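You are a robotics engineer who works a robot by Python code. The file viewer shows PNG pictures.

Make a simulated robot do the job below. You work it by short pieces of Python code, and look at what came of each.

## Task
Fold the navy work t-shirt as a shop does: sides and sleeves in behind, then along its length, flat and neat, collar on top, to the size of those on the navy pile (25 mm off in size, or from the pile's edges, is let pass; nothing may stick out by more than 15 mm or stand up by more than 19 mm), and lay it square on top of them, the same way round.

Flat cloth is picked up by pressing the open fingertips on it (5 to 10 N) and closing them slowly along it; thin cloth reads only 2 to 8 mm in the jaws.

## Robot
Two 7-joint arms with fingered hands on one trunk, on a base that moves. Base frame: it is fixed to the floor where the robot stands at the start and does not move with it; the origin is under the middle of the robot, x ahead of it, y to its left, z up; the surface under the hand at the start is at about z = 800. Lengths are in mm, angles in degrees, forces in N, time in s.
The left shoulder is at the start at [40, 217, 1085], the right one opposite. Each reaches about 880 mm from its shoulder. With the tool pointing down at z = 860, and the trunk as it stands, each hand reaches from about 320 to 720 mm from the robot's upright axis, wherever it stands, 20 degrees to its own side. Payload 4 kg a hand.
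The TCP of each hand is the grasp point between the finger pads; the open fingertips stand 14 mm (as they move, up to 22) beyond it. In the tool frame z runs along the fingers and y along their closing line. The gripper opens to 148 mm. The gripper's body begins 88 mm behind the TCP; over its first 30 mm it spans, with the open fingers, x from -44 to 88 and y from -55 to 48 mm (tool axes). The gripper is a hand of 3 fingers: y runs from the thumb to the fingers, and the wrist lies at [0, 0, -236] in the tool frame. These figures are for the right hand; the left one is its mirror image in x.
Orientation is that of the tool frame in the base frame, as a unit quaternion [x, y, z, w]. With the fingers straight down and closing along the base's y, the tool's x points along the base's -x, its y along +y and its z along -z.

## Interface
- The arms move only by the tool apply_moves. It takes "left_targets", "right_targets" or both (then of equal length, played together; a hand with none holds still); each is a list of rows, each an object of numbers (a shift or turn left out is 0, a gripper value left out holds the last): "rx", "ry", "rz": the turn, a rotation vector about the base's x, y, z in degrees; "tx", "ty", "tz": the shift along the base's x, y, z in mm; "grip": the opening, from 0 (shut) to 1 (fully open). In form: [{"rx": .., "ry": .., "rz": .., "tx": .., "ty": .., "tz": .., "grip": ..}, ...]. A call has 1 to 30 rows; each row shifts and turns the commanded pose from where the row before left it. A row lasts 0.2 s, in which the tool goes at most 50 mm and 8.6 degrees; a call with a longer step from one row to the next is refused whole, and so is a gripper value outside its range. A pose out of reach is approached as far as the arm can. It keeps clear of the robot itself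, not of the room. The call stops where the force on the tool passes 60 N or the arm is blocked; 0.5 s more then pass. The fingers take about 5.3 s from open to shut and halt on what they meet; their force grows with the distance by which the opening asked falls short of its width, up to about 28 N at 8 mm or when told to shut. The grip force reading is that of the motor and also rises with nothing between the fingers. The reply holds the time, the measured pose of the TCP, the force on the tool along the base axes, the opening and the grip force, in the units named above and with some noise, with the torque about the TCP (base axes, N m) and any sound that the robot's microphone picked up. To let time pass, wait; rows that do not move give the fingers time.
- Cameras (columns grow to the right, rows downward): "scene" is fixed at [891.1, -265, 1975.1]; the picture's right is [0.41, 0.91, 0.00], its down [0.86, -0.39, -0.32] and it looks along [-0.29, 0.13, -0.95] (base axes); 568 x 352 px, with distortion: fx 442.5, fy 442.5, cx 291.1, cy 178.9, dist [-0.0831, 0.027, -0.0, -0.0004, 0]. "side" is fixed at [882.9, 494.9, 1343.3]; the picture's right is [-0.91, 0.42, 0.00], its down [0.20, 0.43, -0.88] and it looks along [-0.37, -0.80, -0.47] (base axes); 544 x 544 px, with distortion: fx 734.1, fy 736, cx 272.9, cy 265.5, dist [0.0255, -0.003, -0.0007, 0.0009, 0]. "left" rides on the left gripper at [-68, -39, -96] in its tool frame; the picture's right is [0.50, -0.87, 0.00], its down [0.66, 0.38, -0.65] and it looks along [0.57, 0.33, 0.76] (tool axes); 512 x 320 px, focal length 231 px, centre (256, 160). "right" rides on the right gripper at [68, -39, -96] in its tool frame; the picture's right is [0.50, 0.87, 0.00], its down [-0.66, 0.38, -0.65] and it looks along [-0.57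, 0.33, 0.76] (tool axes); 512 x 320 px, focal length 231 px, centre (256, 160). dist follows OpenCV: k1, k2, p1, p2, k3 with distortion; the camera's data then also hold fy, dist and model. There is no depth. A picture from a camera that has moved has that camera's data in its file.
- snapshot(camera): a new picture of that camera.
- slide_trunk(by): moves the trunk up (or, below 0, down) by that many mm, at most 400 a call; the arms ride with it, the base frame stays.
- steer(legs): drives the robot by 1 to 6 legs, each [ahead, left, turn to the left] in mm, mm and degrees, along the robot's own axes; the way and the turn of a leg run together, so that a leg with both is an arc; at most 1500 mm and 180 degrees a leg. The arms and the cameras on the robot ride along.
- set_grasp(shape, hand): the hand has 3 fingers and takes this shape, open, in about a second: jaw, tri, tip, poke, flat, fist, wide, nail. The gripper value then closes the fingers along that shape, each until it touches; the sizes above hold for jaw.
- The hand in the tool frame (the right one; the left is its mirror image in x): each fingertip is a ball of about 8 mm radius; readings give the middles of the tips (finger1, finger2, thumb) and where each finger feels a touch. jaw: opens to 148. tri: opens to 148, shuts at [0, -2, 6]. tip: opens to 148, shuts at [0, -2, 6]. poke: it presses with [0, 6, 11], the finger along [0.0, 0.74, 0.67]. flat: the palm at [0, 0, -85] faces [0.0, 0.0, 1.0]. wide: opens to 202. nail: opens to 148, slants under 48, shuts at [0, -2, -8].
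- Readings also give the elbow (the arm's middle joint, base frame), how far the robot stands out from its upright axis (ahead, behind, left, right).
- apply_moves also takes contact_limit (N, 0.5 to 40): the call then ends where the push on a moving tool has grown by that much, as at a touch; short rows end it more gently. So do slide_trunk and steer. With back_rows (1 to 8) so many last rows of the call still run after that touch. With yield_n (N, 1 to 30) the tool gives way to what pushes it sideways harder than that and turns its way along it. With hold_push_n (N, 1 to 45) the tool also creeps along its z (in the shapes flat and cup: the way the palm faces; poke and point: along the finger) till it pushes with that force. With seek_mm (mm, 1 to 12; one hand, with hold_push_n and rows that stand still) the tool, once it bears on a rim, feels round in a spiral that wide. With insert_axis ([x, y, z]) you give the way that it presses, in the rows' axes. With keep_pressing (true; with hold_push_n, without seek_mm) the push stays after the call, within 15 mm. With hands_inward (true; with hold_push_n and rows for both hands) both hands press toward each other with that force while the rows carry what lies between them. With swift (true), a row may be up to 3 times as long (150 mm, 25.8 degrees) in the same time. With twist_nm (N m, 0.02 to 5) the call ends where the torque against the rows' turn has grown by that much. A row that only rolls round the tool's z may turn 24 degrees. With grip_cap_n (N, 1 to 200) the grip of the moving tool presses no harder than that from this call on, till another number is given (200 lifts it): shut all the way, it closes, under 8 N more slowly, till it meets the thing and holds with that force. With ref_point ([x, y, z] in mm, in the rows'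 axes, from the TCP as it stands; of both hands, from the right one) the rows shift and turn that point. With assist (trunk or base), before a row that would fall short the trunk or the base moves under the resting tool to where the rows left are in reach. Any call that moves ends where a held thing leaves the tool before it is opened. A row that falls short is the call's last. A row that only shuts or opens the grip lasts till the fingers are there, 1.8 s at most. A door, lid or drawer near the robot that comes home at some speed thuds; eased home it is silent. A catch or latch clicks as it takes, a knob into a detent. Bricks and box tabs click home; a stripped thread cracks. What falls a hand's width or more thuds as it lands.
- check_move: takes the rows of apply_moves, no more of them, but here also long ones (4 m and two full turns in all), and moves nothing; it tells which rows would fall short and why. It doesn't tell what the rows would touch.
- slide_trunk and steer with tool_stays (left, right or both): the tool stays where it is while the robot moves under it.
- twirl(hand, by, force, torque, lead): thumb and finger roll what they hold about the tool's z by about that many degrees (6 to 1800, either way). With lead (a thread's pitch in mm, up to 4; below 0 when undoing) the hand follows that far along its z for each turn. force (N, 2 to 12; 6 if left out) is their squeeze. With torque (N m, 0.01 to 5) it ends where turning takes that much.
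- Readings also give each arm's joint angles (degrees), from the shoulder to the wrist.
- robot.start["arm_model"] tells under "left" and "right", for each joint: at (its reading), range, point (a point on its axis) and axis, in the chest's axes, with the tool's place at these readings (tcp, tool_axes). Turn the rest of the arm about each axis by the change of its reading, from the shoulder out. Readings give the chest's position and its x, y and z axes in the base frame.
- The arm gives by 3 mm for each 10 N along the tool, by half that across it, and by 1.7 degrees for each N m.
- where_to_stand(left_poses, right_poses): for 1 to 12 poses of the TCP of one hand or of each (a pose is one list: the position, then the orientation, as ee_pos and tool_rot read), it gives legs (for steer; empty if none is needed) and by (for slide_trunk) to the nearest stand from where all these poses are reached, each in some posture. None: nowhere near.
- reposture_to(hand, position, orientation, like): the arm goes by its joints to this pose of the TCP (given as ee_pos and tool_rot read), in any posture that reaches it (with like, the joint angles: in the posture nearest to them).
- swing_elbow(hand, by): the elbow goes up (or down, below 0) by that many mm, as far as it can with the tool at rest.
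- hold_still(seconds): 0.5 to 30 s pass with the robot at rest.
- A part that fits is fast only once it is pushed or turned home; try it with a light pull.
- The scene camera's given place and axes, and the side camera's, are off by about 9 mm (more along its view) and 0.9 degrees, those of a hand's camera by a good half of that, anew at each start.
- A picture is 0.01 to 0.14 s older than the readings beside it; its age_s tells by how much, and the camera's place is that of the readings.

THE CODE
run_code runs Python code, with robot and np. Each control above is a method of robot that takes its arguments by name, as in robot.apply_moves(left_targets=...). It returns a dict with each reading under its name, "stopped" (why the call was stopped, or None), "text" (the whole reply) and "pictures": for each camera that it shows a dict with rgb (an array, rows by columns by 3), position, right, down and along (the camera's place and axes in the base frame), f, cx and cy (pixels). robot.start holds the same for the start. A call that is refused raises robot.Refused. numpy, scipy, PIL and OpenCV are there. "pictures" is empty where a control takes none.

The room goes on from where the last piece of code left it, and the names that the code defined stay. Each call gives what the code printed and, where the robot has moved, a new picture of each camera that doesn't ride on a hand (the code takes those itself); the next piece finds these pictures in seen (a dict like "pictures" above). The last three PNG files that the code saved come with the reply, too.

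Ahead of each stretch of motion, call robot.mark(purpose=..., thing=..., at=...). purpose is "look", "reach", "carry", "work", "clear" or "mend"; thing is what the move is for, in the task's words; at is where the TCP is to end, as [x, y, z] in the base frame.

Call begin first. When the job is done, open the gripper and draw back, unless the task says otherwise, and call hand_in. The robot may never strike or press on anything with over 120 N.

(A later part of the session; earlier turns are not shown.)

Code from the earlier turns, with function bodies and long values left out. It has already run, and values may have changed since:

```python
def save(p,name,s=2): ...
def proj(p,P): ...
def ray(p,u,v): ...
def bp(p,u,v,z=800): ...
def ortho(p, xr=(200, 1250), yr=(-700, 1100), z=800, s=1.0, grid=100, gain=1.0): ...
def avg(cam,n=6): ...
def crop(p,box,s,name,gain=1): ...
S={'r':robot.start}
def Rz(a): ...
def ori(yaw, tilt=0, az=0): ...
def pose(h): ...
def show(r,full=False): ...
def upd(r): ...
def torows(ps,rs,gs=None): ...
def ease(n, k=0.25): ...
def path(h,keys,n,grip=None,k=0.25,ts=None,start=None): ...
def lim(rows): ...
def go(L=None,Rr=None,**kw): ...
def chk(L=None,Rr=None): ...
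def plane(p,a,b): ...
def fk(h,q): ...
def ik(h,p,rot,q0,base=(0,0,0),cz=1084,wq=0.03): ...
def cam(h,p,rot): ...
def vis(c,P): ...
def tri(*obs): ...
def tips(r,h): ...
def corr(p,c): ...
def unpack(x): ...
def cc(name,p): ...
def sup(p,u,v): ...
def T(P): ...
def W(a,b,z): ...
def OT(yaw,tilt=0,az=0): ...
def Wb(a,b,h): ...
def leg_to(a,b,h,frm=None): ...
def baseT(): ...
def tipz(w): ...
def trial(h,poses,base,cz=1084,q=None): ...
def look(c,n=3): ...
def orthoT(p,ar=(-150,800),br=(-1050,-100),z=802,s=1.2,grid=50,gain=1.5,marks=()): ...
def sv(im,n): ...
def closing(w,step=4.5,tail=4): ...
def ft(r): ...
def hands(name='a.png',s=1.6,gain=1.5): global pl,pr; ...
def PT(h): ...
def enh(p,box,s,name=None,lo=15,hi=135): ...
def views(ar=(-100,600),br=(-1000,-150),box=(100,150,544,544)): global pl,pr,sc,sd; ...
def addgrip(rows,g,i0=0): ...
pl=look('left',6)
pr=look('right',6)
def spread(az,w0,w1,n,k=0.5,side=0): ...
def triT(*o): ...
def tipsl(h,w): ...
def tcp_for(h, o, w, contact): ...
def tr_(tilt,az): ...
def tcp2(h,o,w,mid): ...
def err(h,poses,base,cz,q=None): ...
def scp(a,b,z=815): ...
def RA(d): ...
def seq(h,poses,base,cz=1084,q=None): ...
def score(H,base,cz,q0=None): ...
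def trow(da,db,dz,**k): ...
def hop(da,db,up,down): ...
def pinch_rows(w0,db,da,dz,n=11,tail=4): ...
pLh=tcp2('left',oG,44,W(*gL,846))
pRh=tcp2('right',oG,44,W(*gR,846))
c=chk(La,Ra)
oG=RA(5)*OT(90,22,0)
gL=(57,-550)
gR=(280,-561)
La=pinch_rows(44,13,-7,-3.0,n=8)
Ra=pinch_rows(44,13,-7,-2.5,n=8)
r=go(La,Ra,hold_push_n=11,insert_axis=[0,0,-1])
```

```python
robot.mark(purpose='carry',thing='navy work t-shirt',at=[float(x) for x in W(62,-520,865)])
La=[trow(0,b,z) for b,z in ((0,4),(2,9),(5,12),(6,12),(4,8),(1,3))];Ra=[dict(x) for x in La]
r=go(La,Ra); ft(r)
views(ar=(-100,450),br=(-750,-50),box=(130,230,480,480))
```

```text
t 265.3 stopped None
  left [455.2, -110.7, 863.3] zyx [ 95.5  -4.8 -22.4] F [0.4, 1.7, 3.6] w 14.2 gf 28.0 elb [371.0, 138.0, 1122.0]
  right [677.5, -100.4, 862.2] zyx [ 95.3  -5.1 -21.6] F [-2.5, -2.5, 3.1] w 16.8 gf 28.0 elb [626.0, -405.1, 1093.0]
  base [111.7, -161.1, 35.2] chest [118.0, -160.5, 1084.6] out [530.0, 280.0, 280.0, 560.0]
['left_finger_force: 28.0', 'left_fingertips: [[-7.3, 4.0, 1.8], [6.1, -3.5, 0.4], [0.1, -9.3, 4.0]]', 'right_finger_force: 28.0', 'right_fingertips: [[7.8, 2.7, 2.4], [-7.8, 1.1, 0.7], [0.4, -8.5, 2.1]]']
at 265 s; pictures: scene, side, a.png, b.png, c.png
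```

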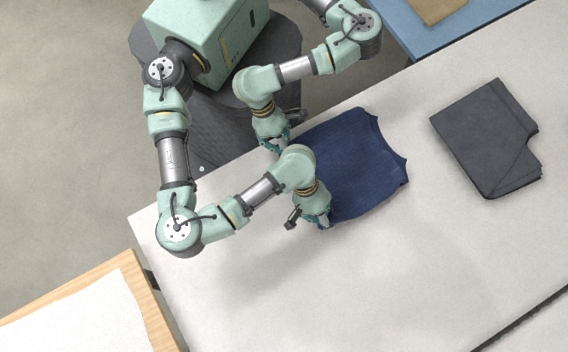

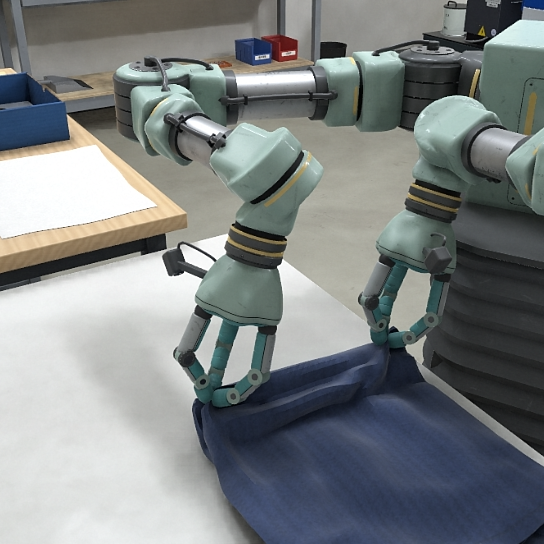

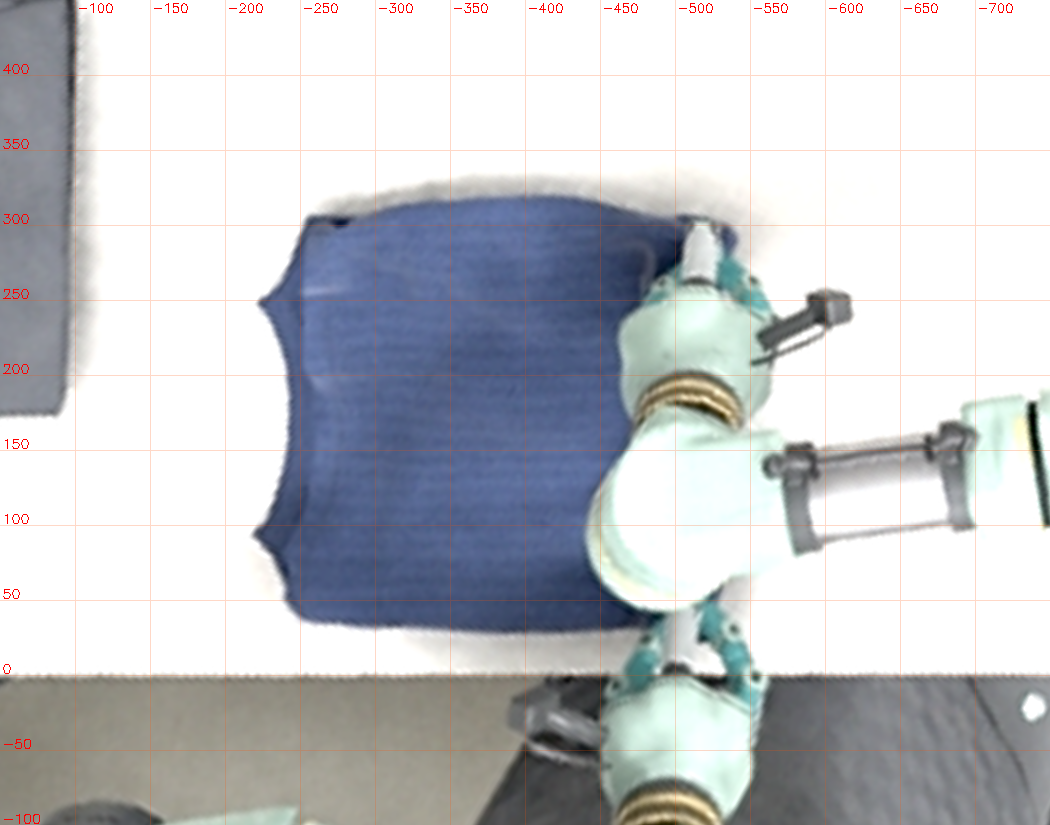

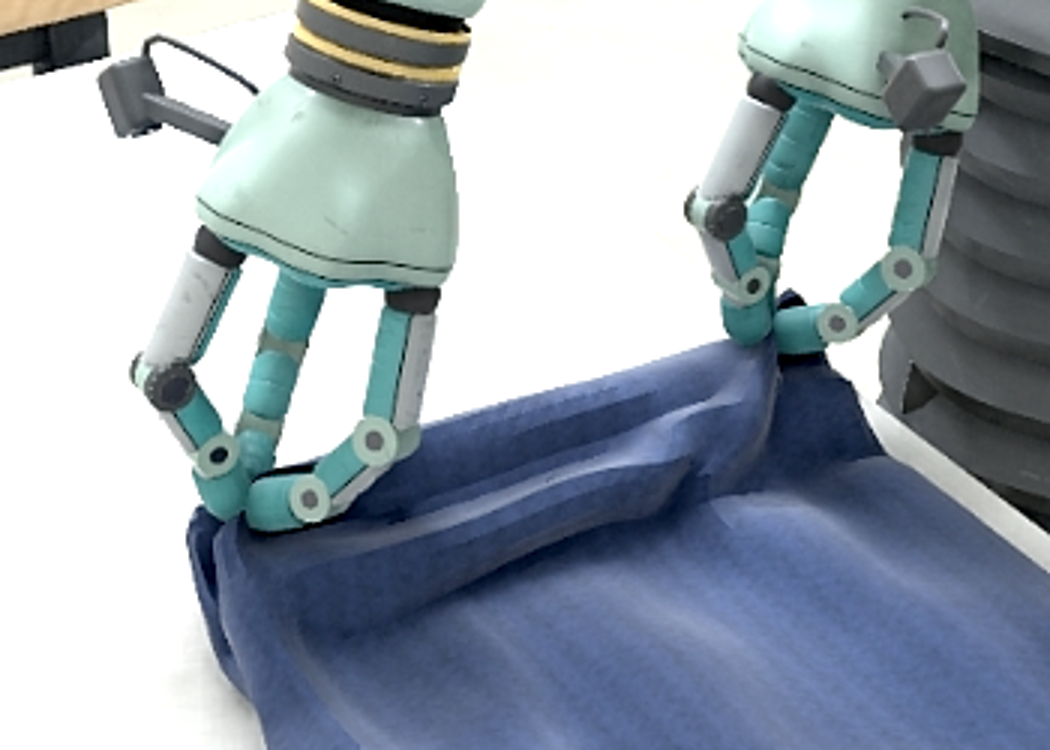

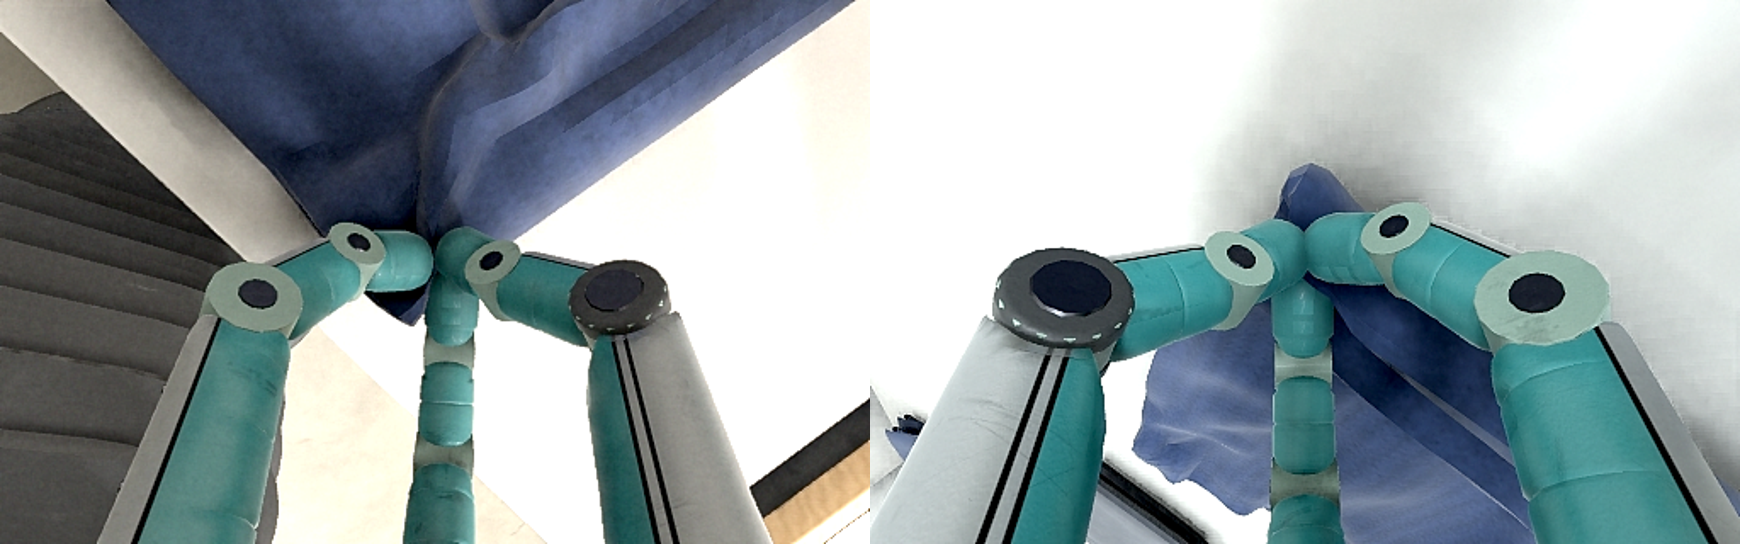

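```python
pl_prev,pr_prev=pl,pr
oU=OT(90,20,0)
La=path('left',[(W(64,-497,975),oU)],7);Ra=path('right',[(W(288,-503,975),oU)],7)
print(lim(La),lim(Ra))
r=go(La,Ra); ft(r)
views(ar=(-100,450),br=(-750,-50),box=(130,130,544,544))
bx=(176,70,336,220)
sv(np.vstack([np.hstack([enh(pl_prev,bx,4,hi=170),enh(pl,bx,4,hi=170)]),np.hstack([enh(pr_prev,bx,4,lo=30,hi=210),enh(pr,bx,4,lo=30,hi=210)])]),'c.png')
```

```text
(np.float64(19.4), np.float64(0.9)) (np.float64(19.8), np.float64(0.9))
t 267.3 stopped None
  left [455.3, -87.7, 975.1] zyx [ 95.5  -0.3 -19.7] F [1.2, 2.1, 2.5] w 14.2 gf 28.2 elb [343.0, 180.0, 1186.0]
  right [679.0, -71.2, 975.2] zyx [ 95.5  -0.  -20.1] F [-2.5, -1.9, 2.2] w 16.8 gf 28.2 elb [625.0, -356.0, 1170.0]
  base [111.7, -161.1, 35.2] chest [118.0, -159.9, 1084.6] out [560.0, 280.0, 280.0, 520.0]
['left_finger_force: 28.2', 'left_fingertips: [[-7.3, 4.0, 1.8], [6.1, -3.5, 0.4], [0.1, -9.3, 4.0]]', 'right_finger_force: 28.2', 'right_fingertips: [[7.8, 1.2, 1.5], [-7.8, 1.1, 0.7], [0.4, -8.5, 2.1]]']
at 267 s; pictures: scene, side, a.png, b.png, c.png
```

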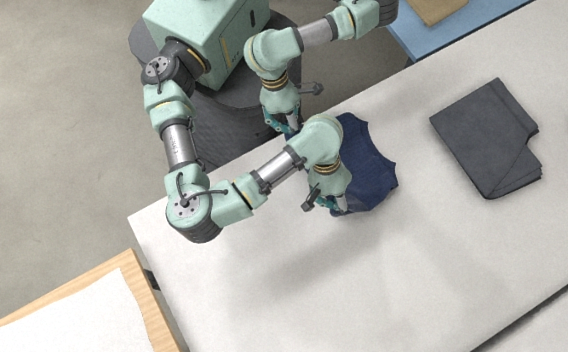

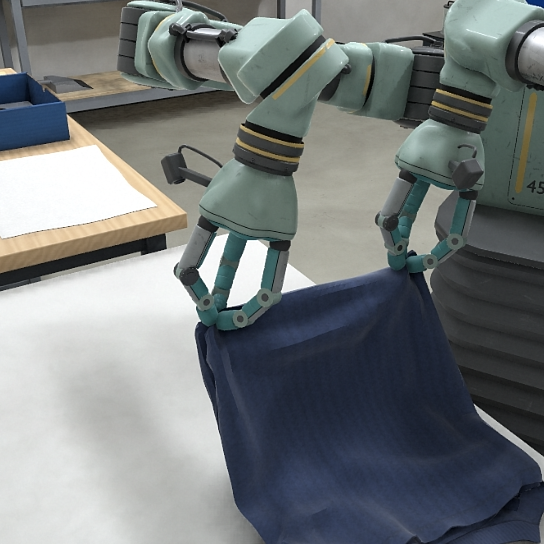

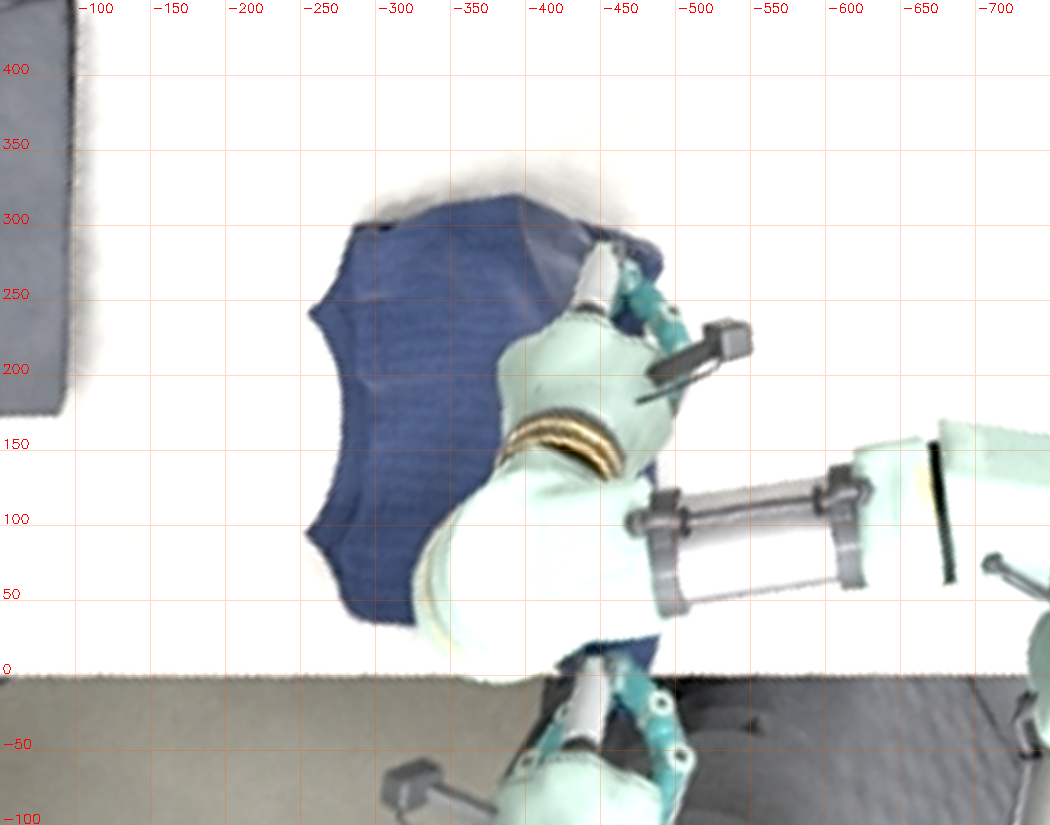

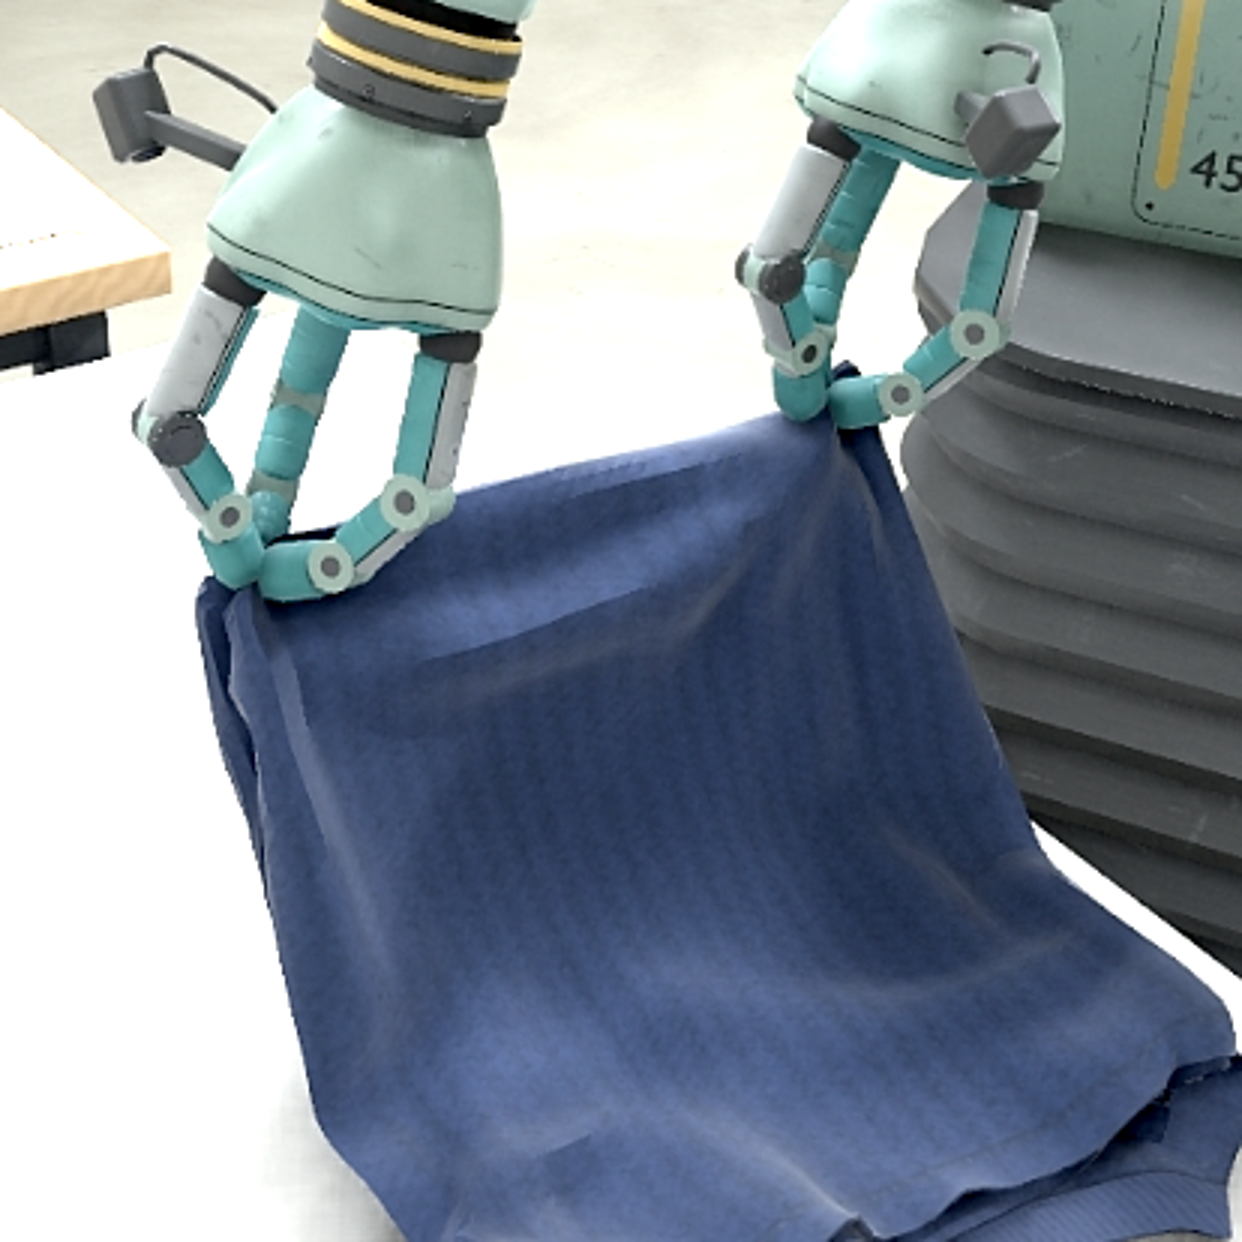

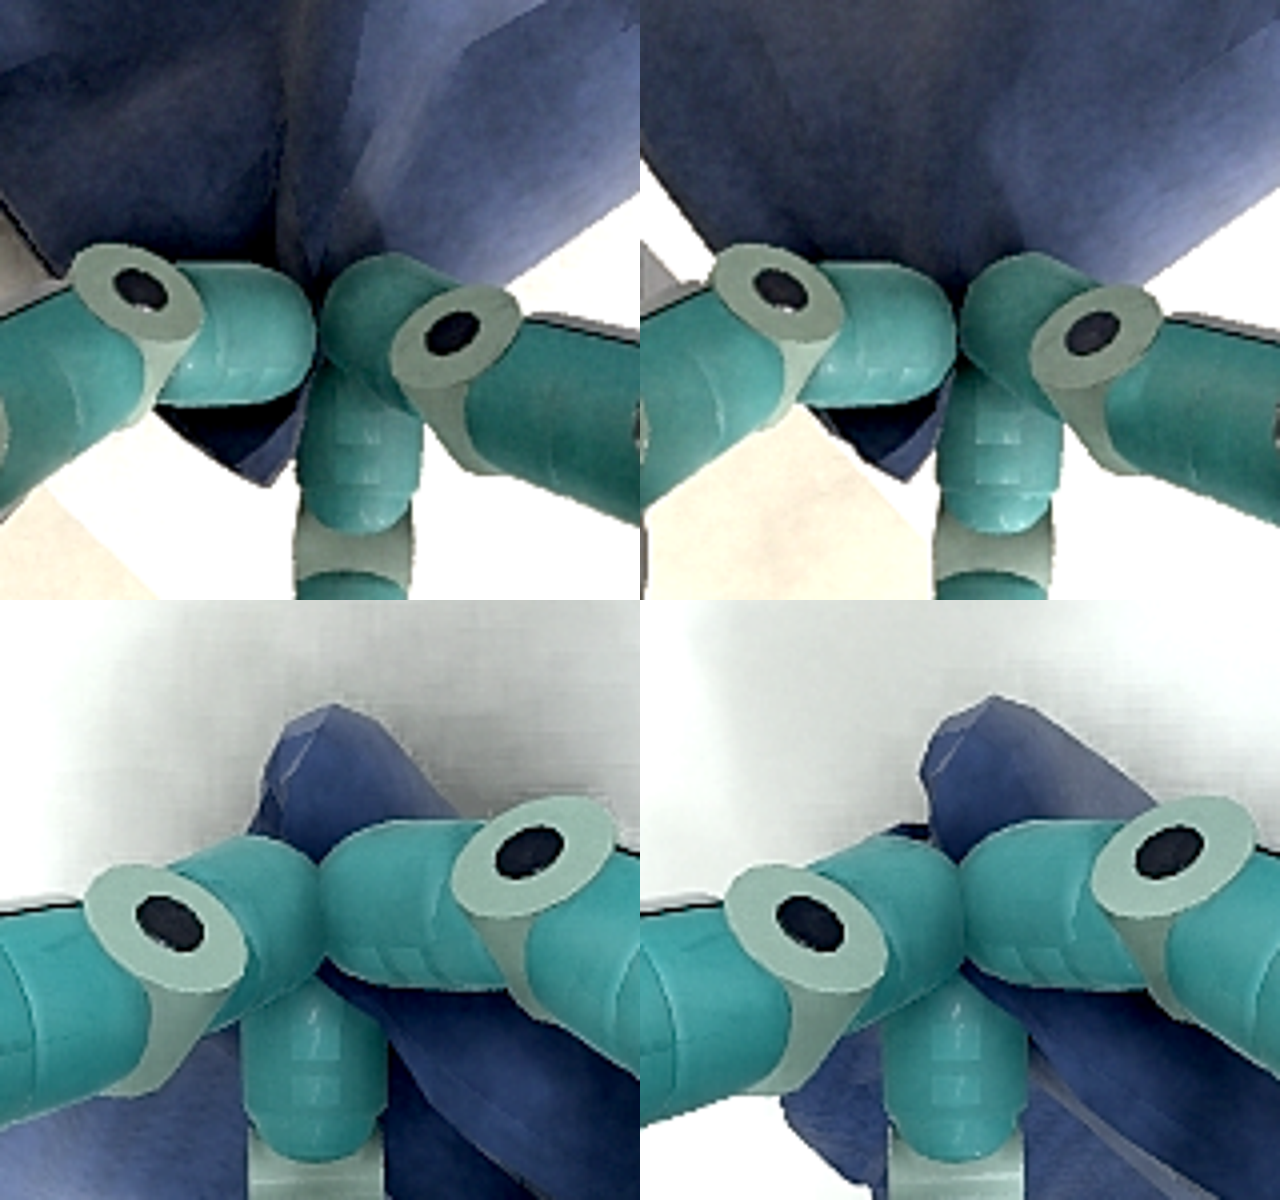

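```python
robot.mark(purpose='carry',thing='navy work t-shirt',at=[float(x) for x in W(72,-478,1188)])
La=path('left',[(W(72,-478,1188),oU)],13,k=0.35);Ra=path('right',[(W(297,-484,1188),oU)],13,k=0.35)
print(lim(La),lim(Ra));c=chk(La,Ra)
if 'every row is in reach' in c['text']:
    r=go(La,Ra); ft(r)
    views(ar=(-100,450),br=(-750,-50),box=(130,0,544,544))
```

```text
(np.float64(22.0), np.float64(0.0)) (np.float64(22.0), np.float64(0.0))
every row is in reach
left fingertips at the last pose, as now bent (base frame): [[458.0, -61.0, 1185.0], [466.0, -74.0, 1189.0], [472.0, -66.0, 1188.0]]
right fingertips at the last pose, as now bent (base frame): [[686.0, -59.0, 1185.0], [684.0, -44.0, 1186.0], [695.0, -50.0, 1188.0]]
t 270.8 stopped None
  left [462.0, -67.5, 1187.4] zyx [ 95.5   0.2 -20.2] F [0.6, 2.3, 2.7] w 13.9 gf 28.0 elb [272.0, 166.0, 1318.0]
  right [685.9, -51.8, 1187.3] zyx [ 95.5  -0.  -20.1] F [-2.9, -2.2, 3.2] w 16.8 gf 28.1 elb [565.0, -317.0, 1304.0]
  base [111.7, -161.1, 35.2] chest [117.7, -159.9, 1083.9] out [570.0, 280.0, 280.0, 460.0]
['left_finger_force: 28.0', 'left_fingertips: [[-7.3, 4.0, 1.8], [6.1, -3.5, 0.4], [0.1, -9.3, 4.0]]', 'right_finger_force: 28.1', 'right_fingertips: [[7.8, 1.2, 1.5], [-7.8, 1.1, 0.7], [0.4, -8.5, 2.1]]']
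at 272 s; pictures: scene, side, a.png, b.png, c.png
```

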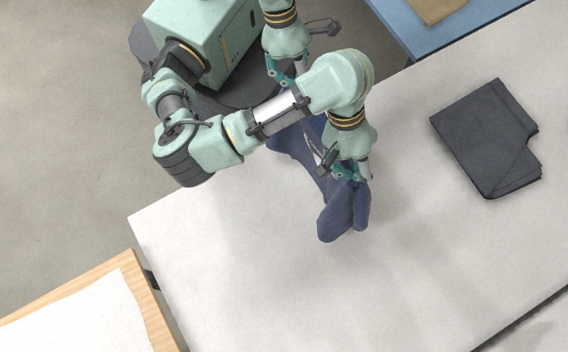

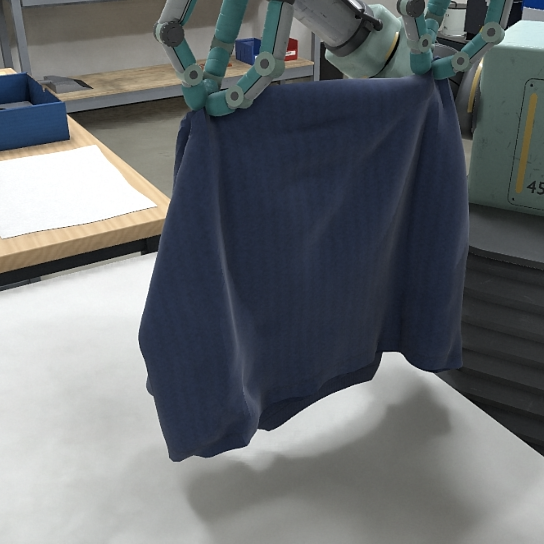

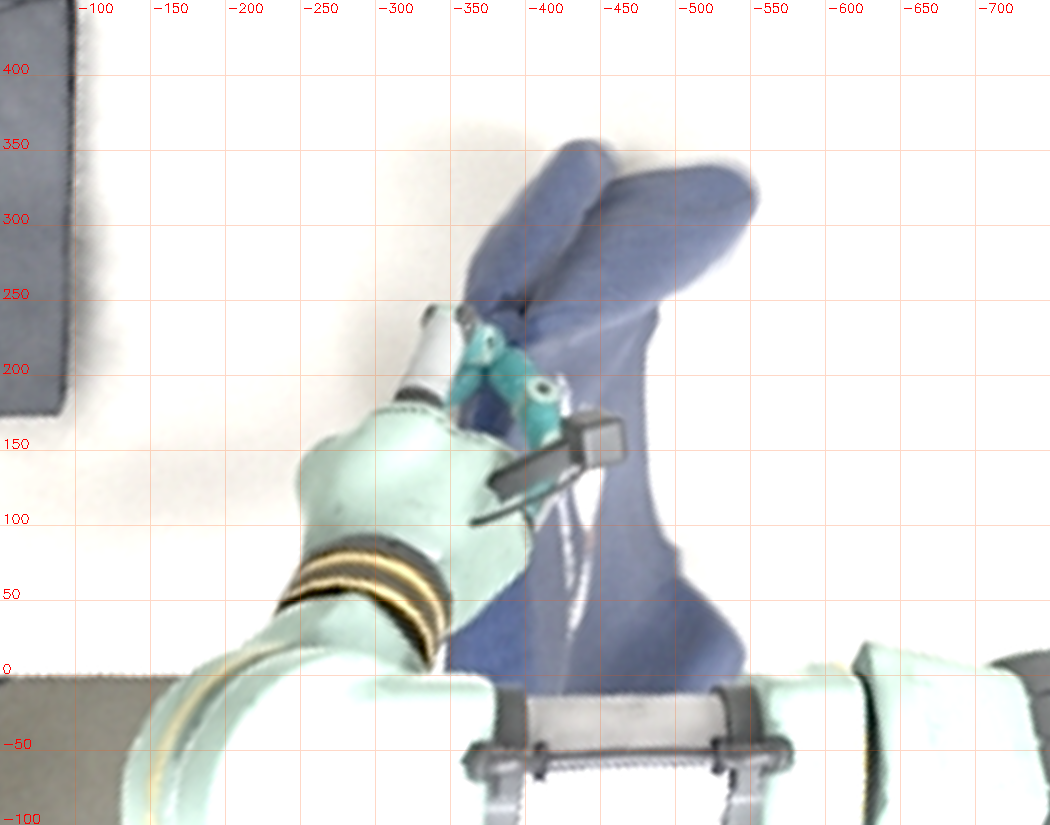

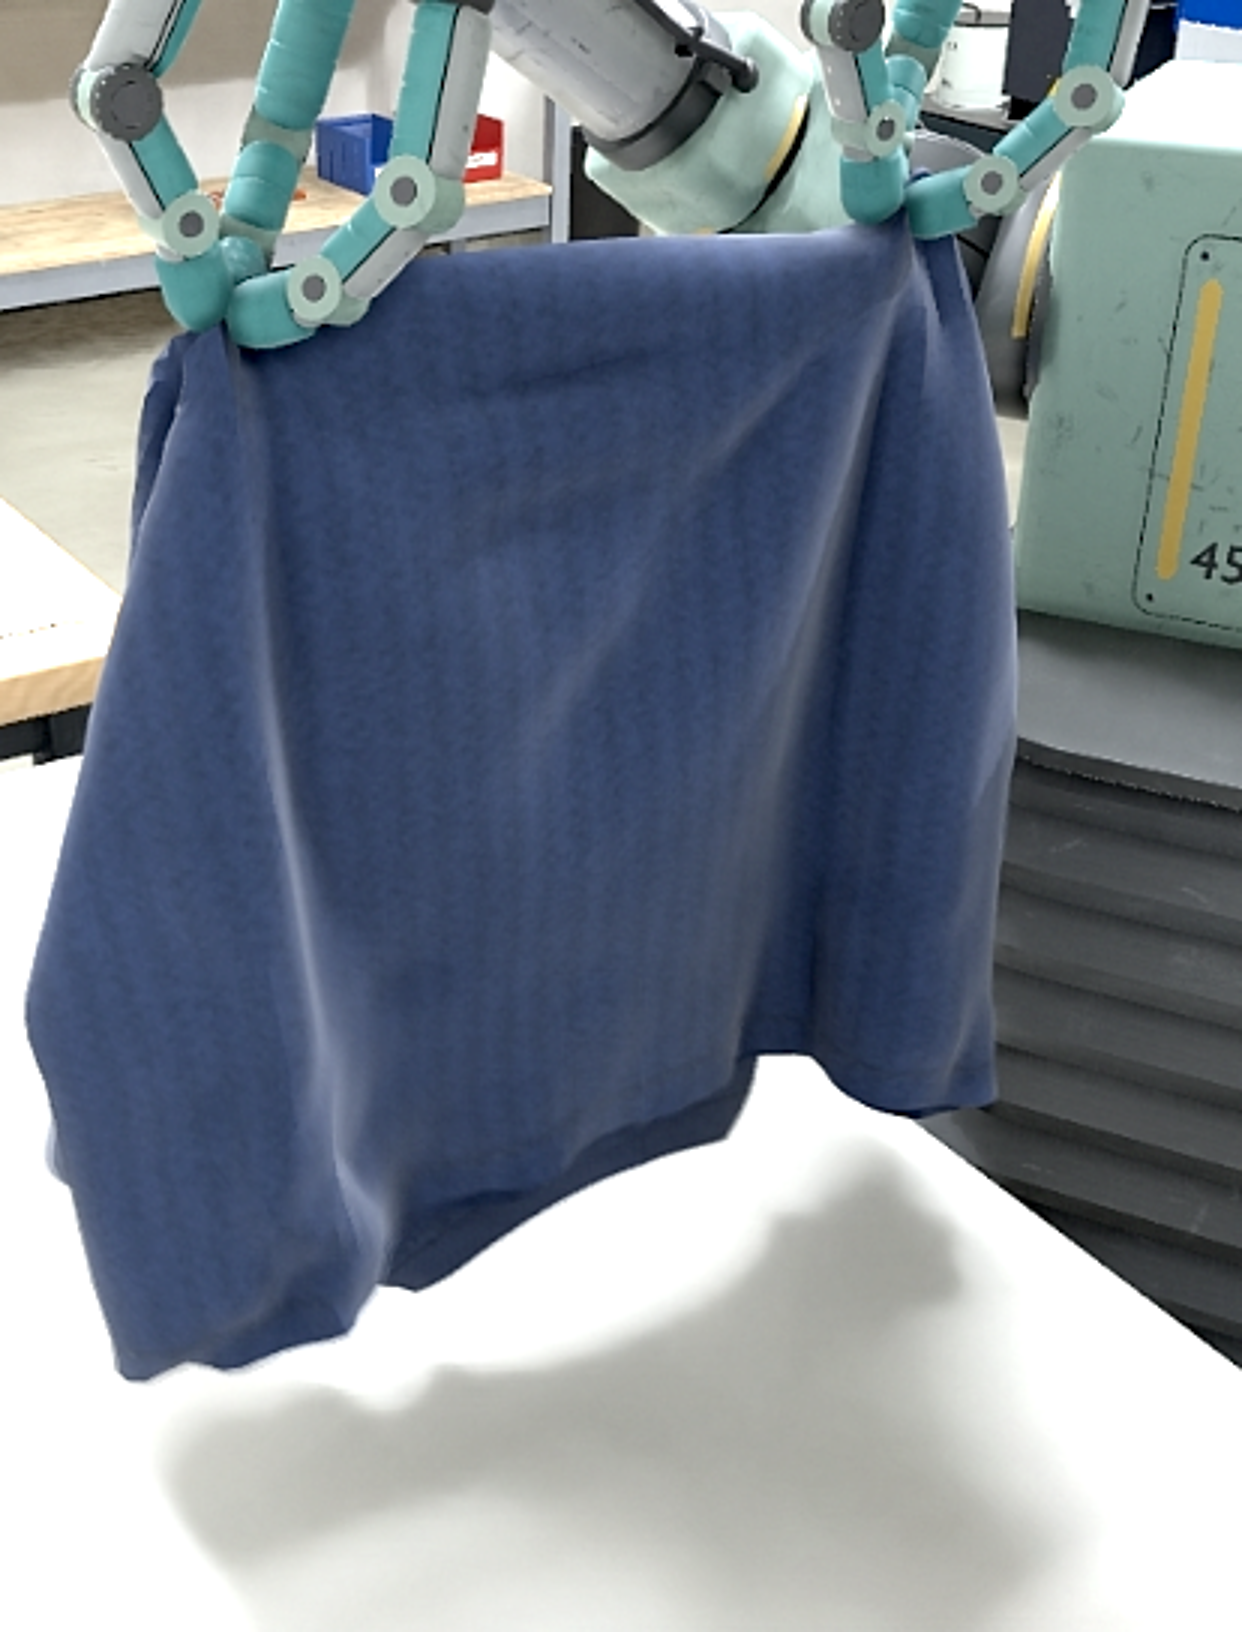

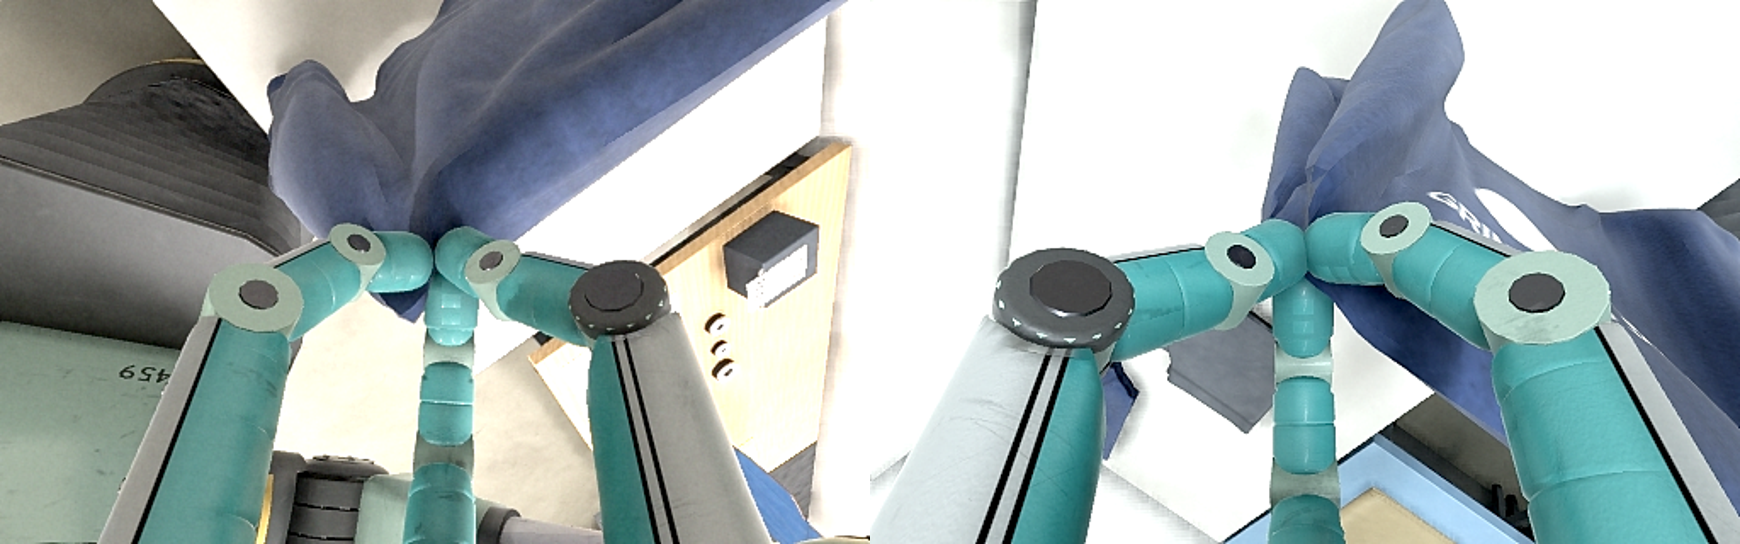

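```python
sc=look('scene',4);sd=look('side',3);pl=look('left',2);pr=look('right',2)
enh(sc,(230,60,420,270),6,'a.png',hi=160)
enh(pr,(180,0,512,320),4,'b.png',lo=30,hi=210)
enh(pl,(120,0,512,220),4,'c.png',hi=170)
```

```text
at 272 s; pictures: a.png, b.png, c.png
```

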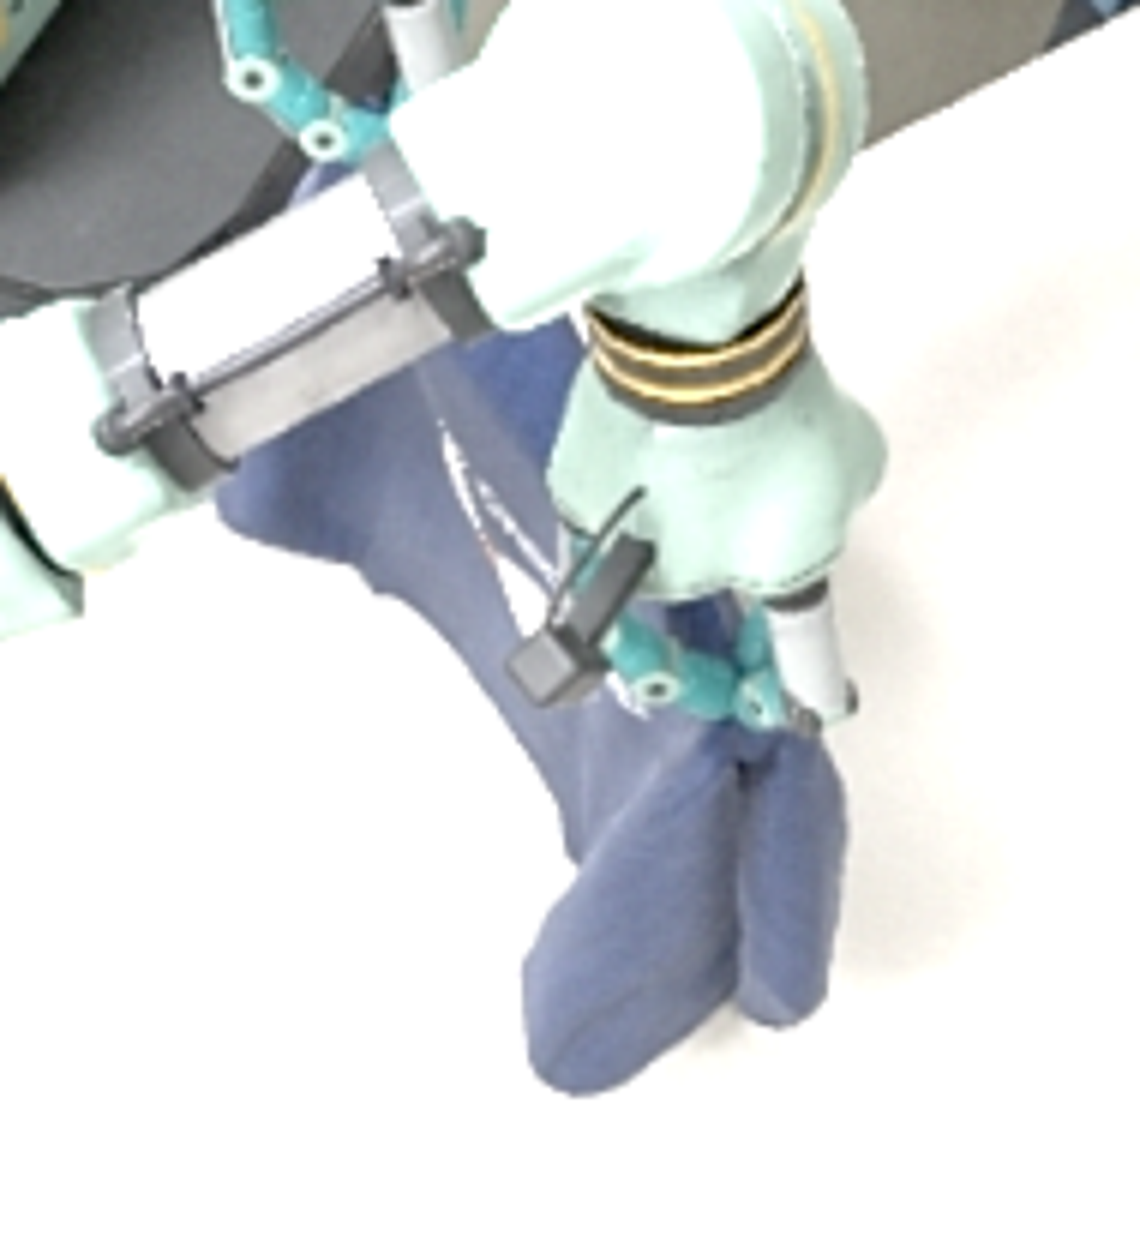

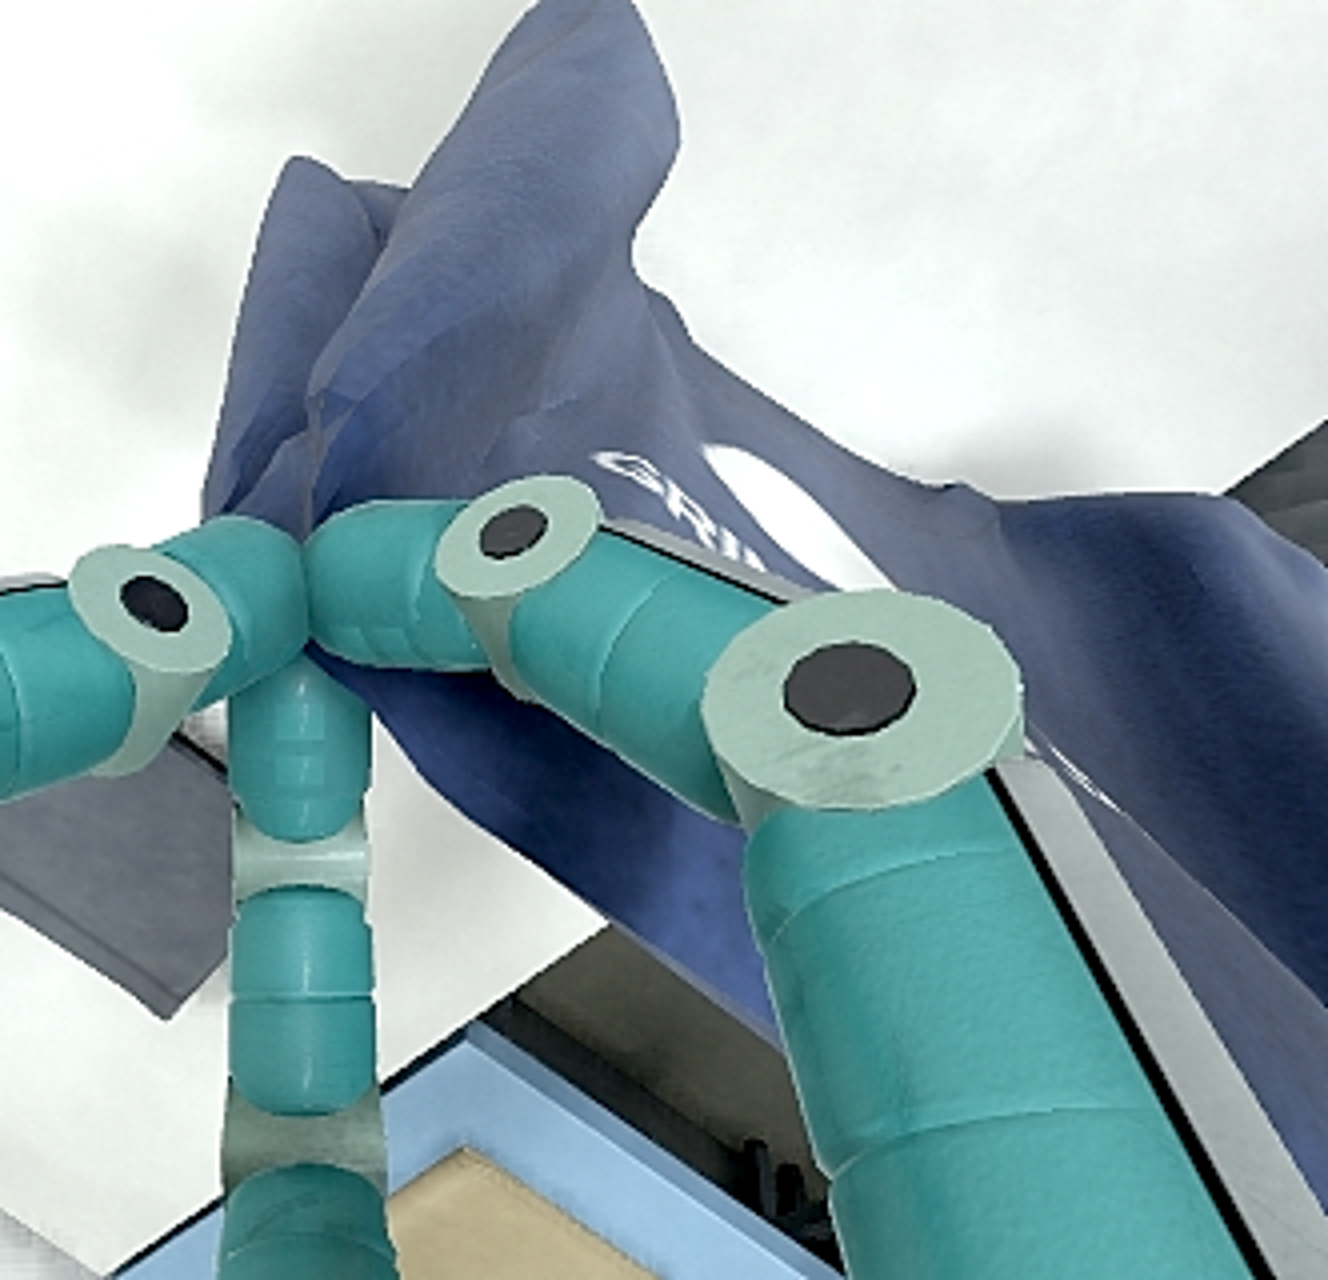

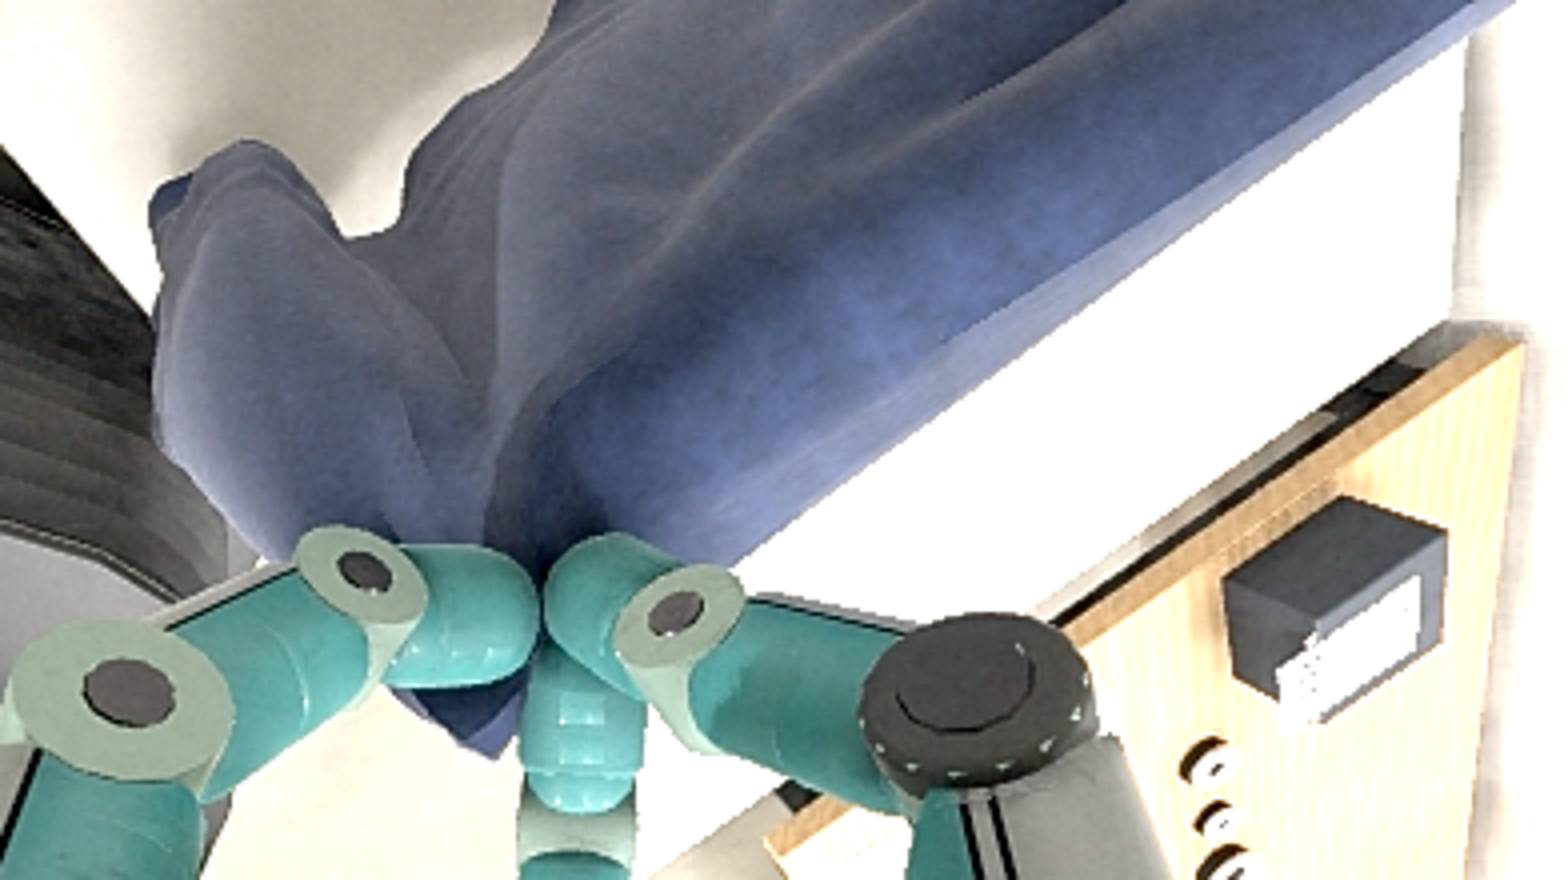

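```python
def onb(p,u,v,b):
    o=T(np.array(p['position']));d=T(np.array(p['position'])+100*ray(p,u,v))-o
    return (o+d*(b-o[1])/d[1]).round()
for nm,(u,v) in dict(farbulge=(139,337),farhemcorner=(170,459),nearbulge=(469,230),nearhemcorner=(462,367),neckfar=(268,430),necknear=(372,380),farcollar=(146,385)).items():
    print(nm,[onb(sd,u,v,b).tolist() for b in (-440,-480,-520,-560)])
for nm,(u,v) in dict(collartip=(230+560/6,60+1090/6),hemtip=(230+790/6,60+1025/6),neartip=(230+220/6,60+510/6),neckn=(230+375/6,60+592/6)).items():
    print(nm,[T(bp(sc,u,v,z)).round().tolist() for z in (850,900,950,1000)])
print(triT((sc,230+375/6,60+592/6),(pr,180+965/4,485/4)),triT((sc,230+375/6,60+592/6),(sd,372,380)))
print(triT((sc,230+530/6,60+1010/6),(pr,180+680/4,130/4)))
print(triT((sc,230+790/6,60+1025/6),(pr,180+295/4,158/4)),triT((sd,139,337),(pr,180+295/4,158/4)))
```

```text
farbulge [[391.0, -440.0, 1018.0], [377.0, -480.0, 991.0], [364.0, -520.0, 963.0], [351.0, -560.0, 936.0]]
farhemcorner [[374.0, -440.0, 882.0], [359.0, -480.0, 844.0], [345.0, -520.0, 805.0], [330.0, -560.0, 767.0]]
nearbulge [[36.0, -440.0, 1025.0], [-7.0, -480.0, 998.0], [-50.0, -520.0, 972.0], [-93.0, -560.0, 945.0]]
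nearhemcorner [[18.0, -440.0, 850.0], [-27.0, -480.0, 808.0], [-71.0, -520.0, 767.0], [-116.0, -560.0, 726.0]]
neckfar [[272.0, -440.0, 871.0], [249.0, -480.0, 831.0], [226.0, -520.0, 791.0], [203.0, -560.0, 752.0]]
necknear [[148.0, -440.0, 882.0], [114.0, -480.0, 843.0], [80.0, -520.0, 804.0], [47.0, -560.0, 766.0]]
farcollar [[389.0, -440.0, 970.0], [376.0, -480.0, 939.0], [362.0, -520.0, 907.0], [349.0, -560.0, 876.0]]
collartip [[336.0, -556.0, 850.0], [342.0, -563.0, 900.0], [349.0, -570.0, 950.0], [355.0, -577.0, 1000.0]]
hemtip [[361.0, -455.0, 850.0], [367.0, -467.0, 900.0], [372.0, -479.0, 950.0], [378.0, -490.0, 1000.0]]
neartip [[28.0, -551.0, 850.0], [48.0, -558.0, 900.0], [68.0, -566.0, 950.0], [88.0, -573.0, 1000.0]]
neckn [[99.0, -510.0, 850.0], [116.0, -519.0, 900.0], [133.0, -528.0, 950.0], [150.0, -537.0, 1000.0]]
(array([  93.8, -507.3,  835.6]), [0.2, 0.2]) (array([  90.2, -505.1,  818.8]), [2.3, 2.3])
(array([ 284.2, -542.4,  784.1]), [5.5, 5.5])
(array([ 375.4, -483.5,  978.6]), [1.7, 1.7]) (array([ 374.7, -484.1,  987.3]), [1.3, 1.3])
at 272 s; pictures: none, as the robot has not moved
```

```python
for tl,az,bb in ((30,35,-215),(35,30,-215),(35,45,-215),(30,35,-235),(30,35,-255)):
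    oR1=OT(90,tl,az)
    La=path('left',[(W(66,bb+5,1180),OT(90,20,0))],12);Ra=path('right',[(W(291,bb,1180),oR1)],12)
    c=robot.check_move(left_targets=La,right_targets=Ra);print(tl,az,bb,c['text'].split('\n')[0][:200])
for bb in (-575,-590):
    print(seq('left',[((60,bb,835),OT(90,20,0))],tuple(baseT()))[0],seq('right',[((285,bb,835),OT(90,20,0))],tuple(baseT()))[0])
```

```text
30 35 -215 every row is in reach
35 30 -215 every row is in reach
35 45 -215 every row is in reach
30 35 -235 every row is in reach
30 35 -255 every row is in reach
[(0, [87, -20, -94, 111, -150, 113, 65], [7, -297, 1067])] [(0, [93, 58, -100, 122, -144, 102, 64], [192, -852, 1093])]
[(8, [80, -20, -90, 111, -159, 122, 56], [4, -299, 1029])] [(0, [94, 60, -101, 123, -144, 101, 64], [185, -866, 1095])]
at 272 s; pictures: scene, side
```

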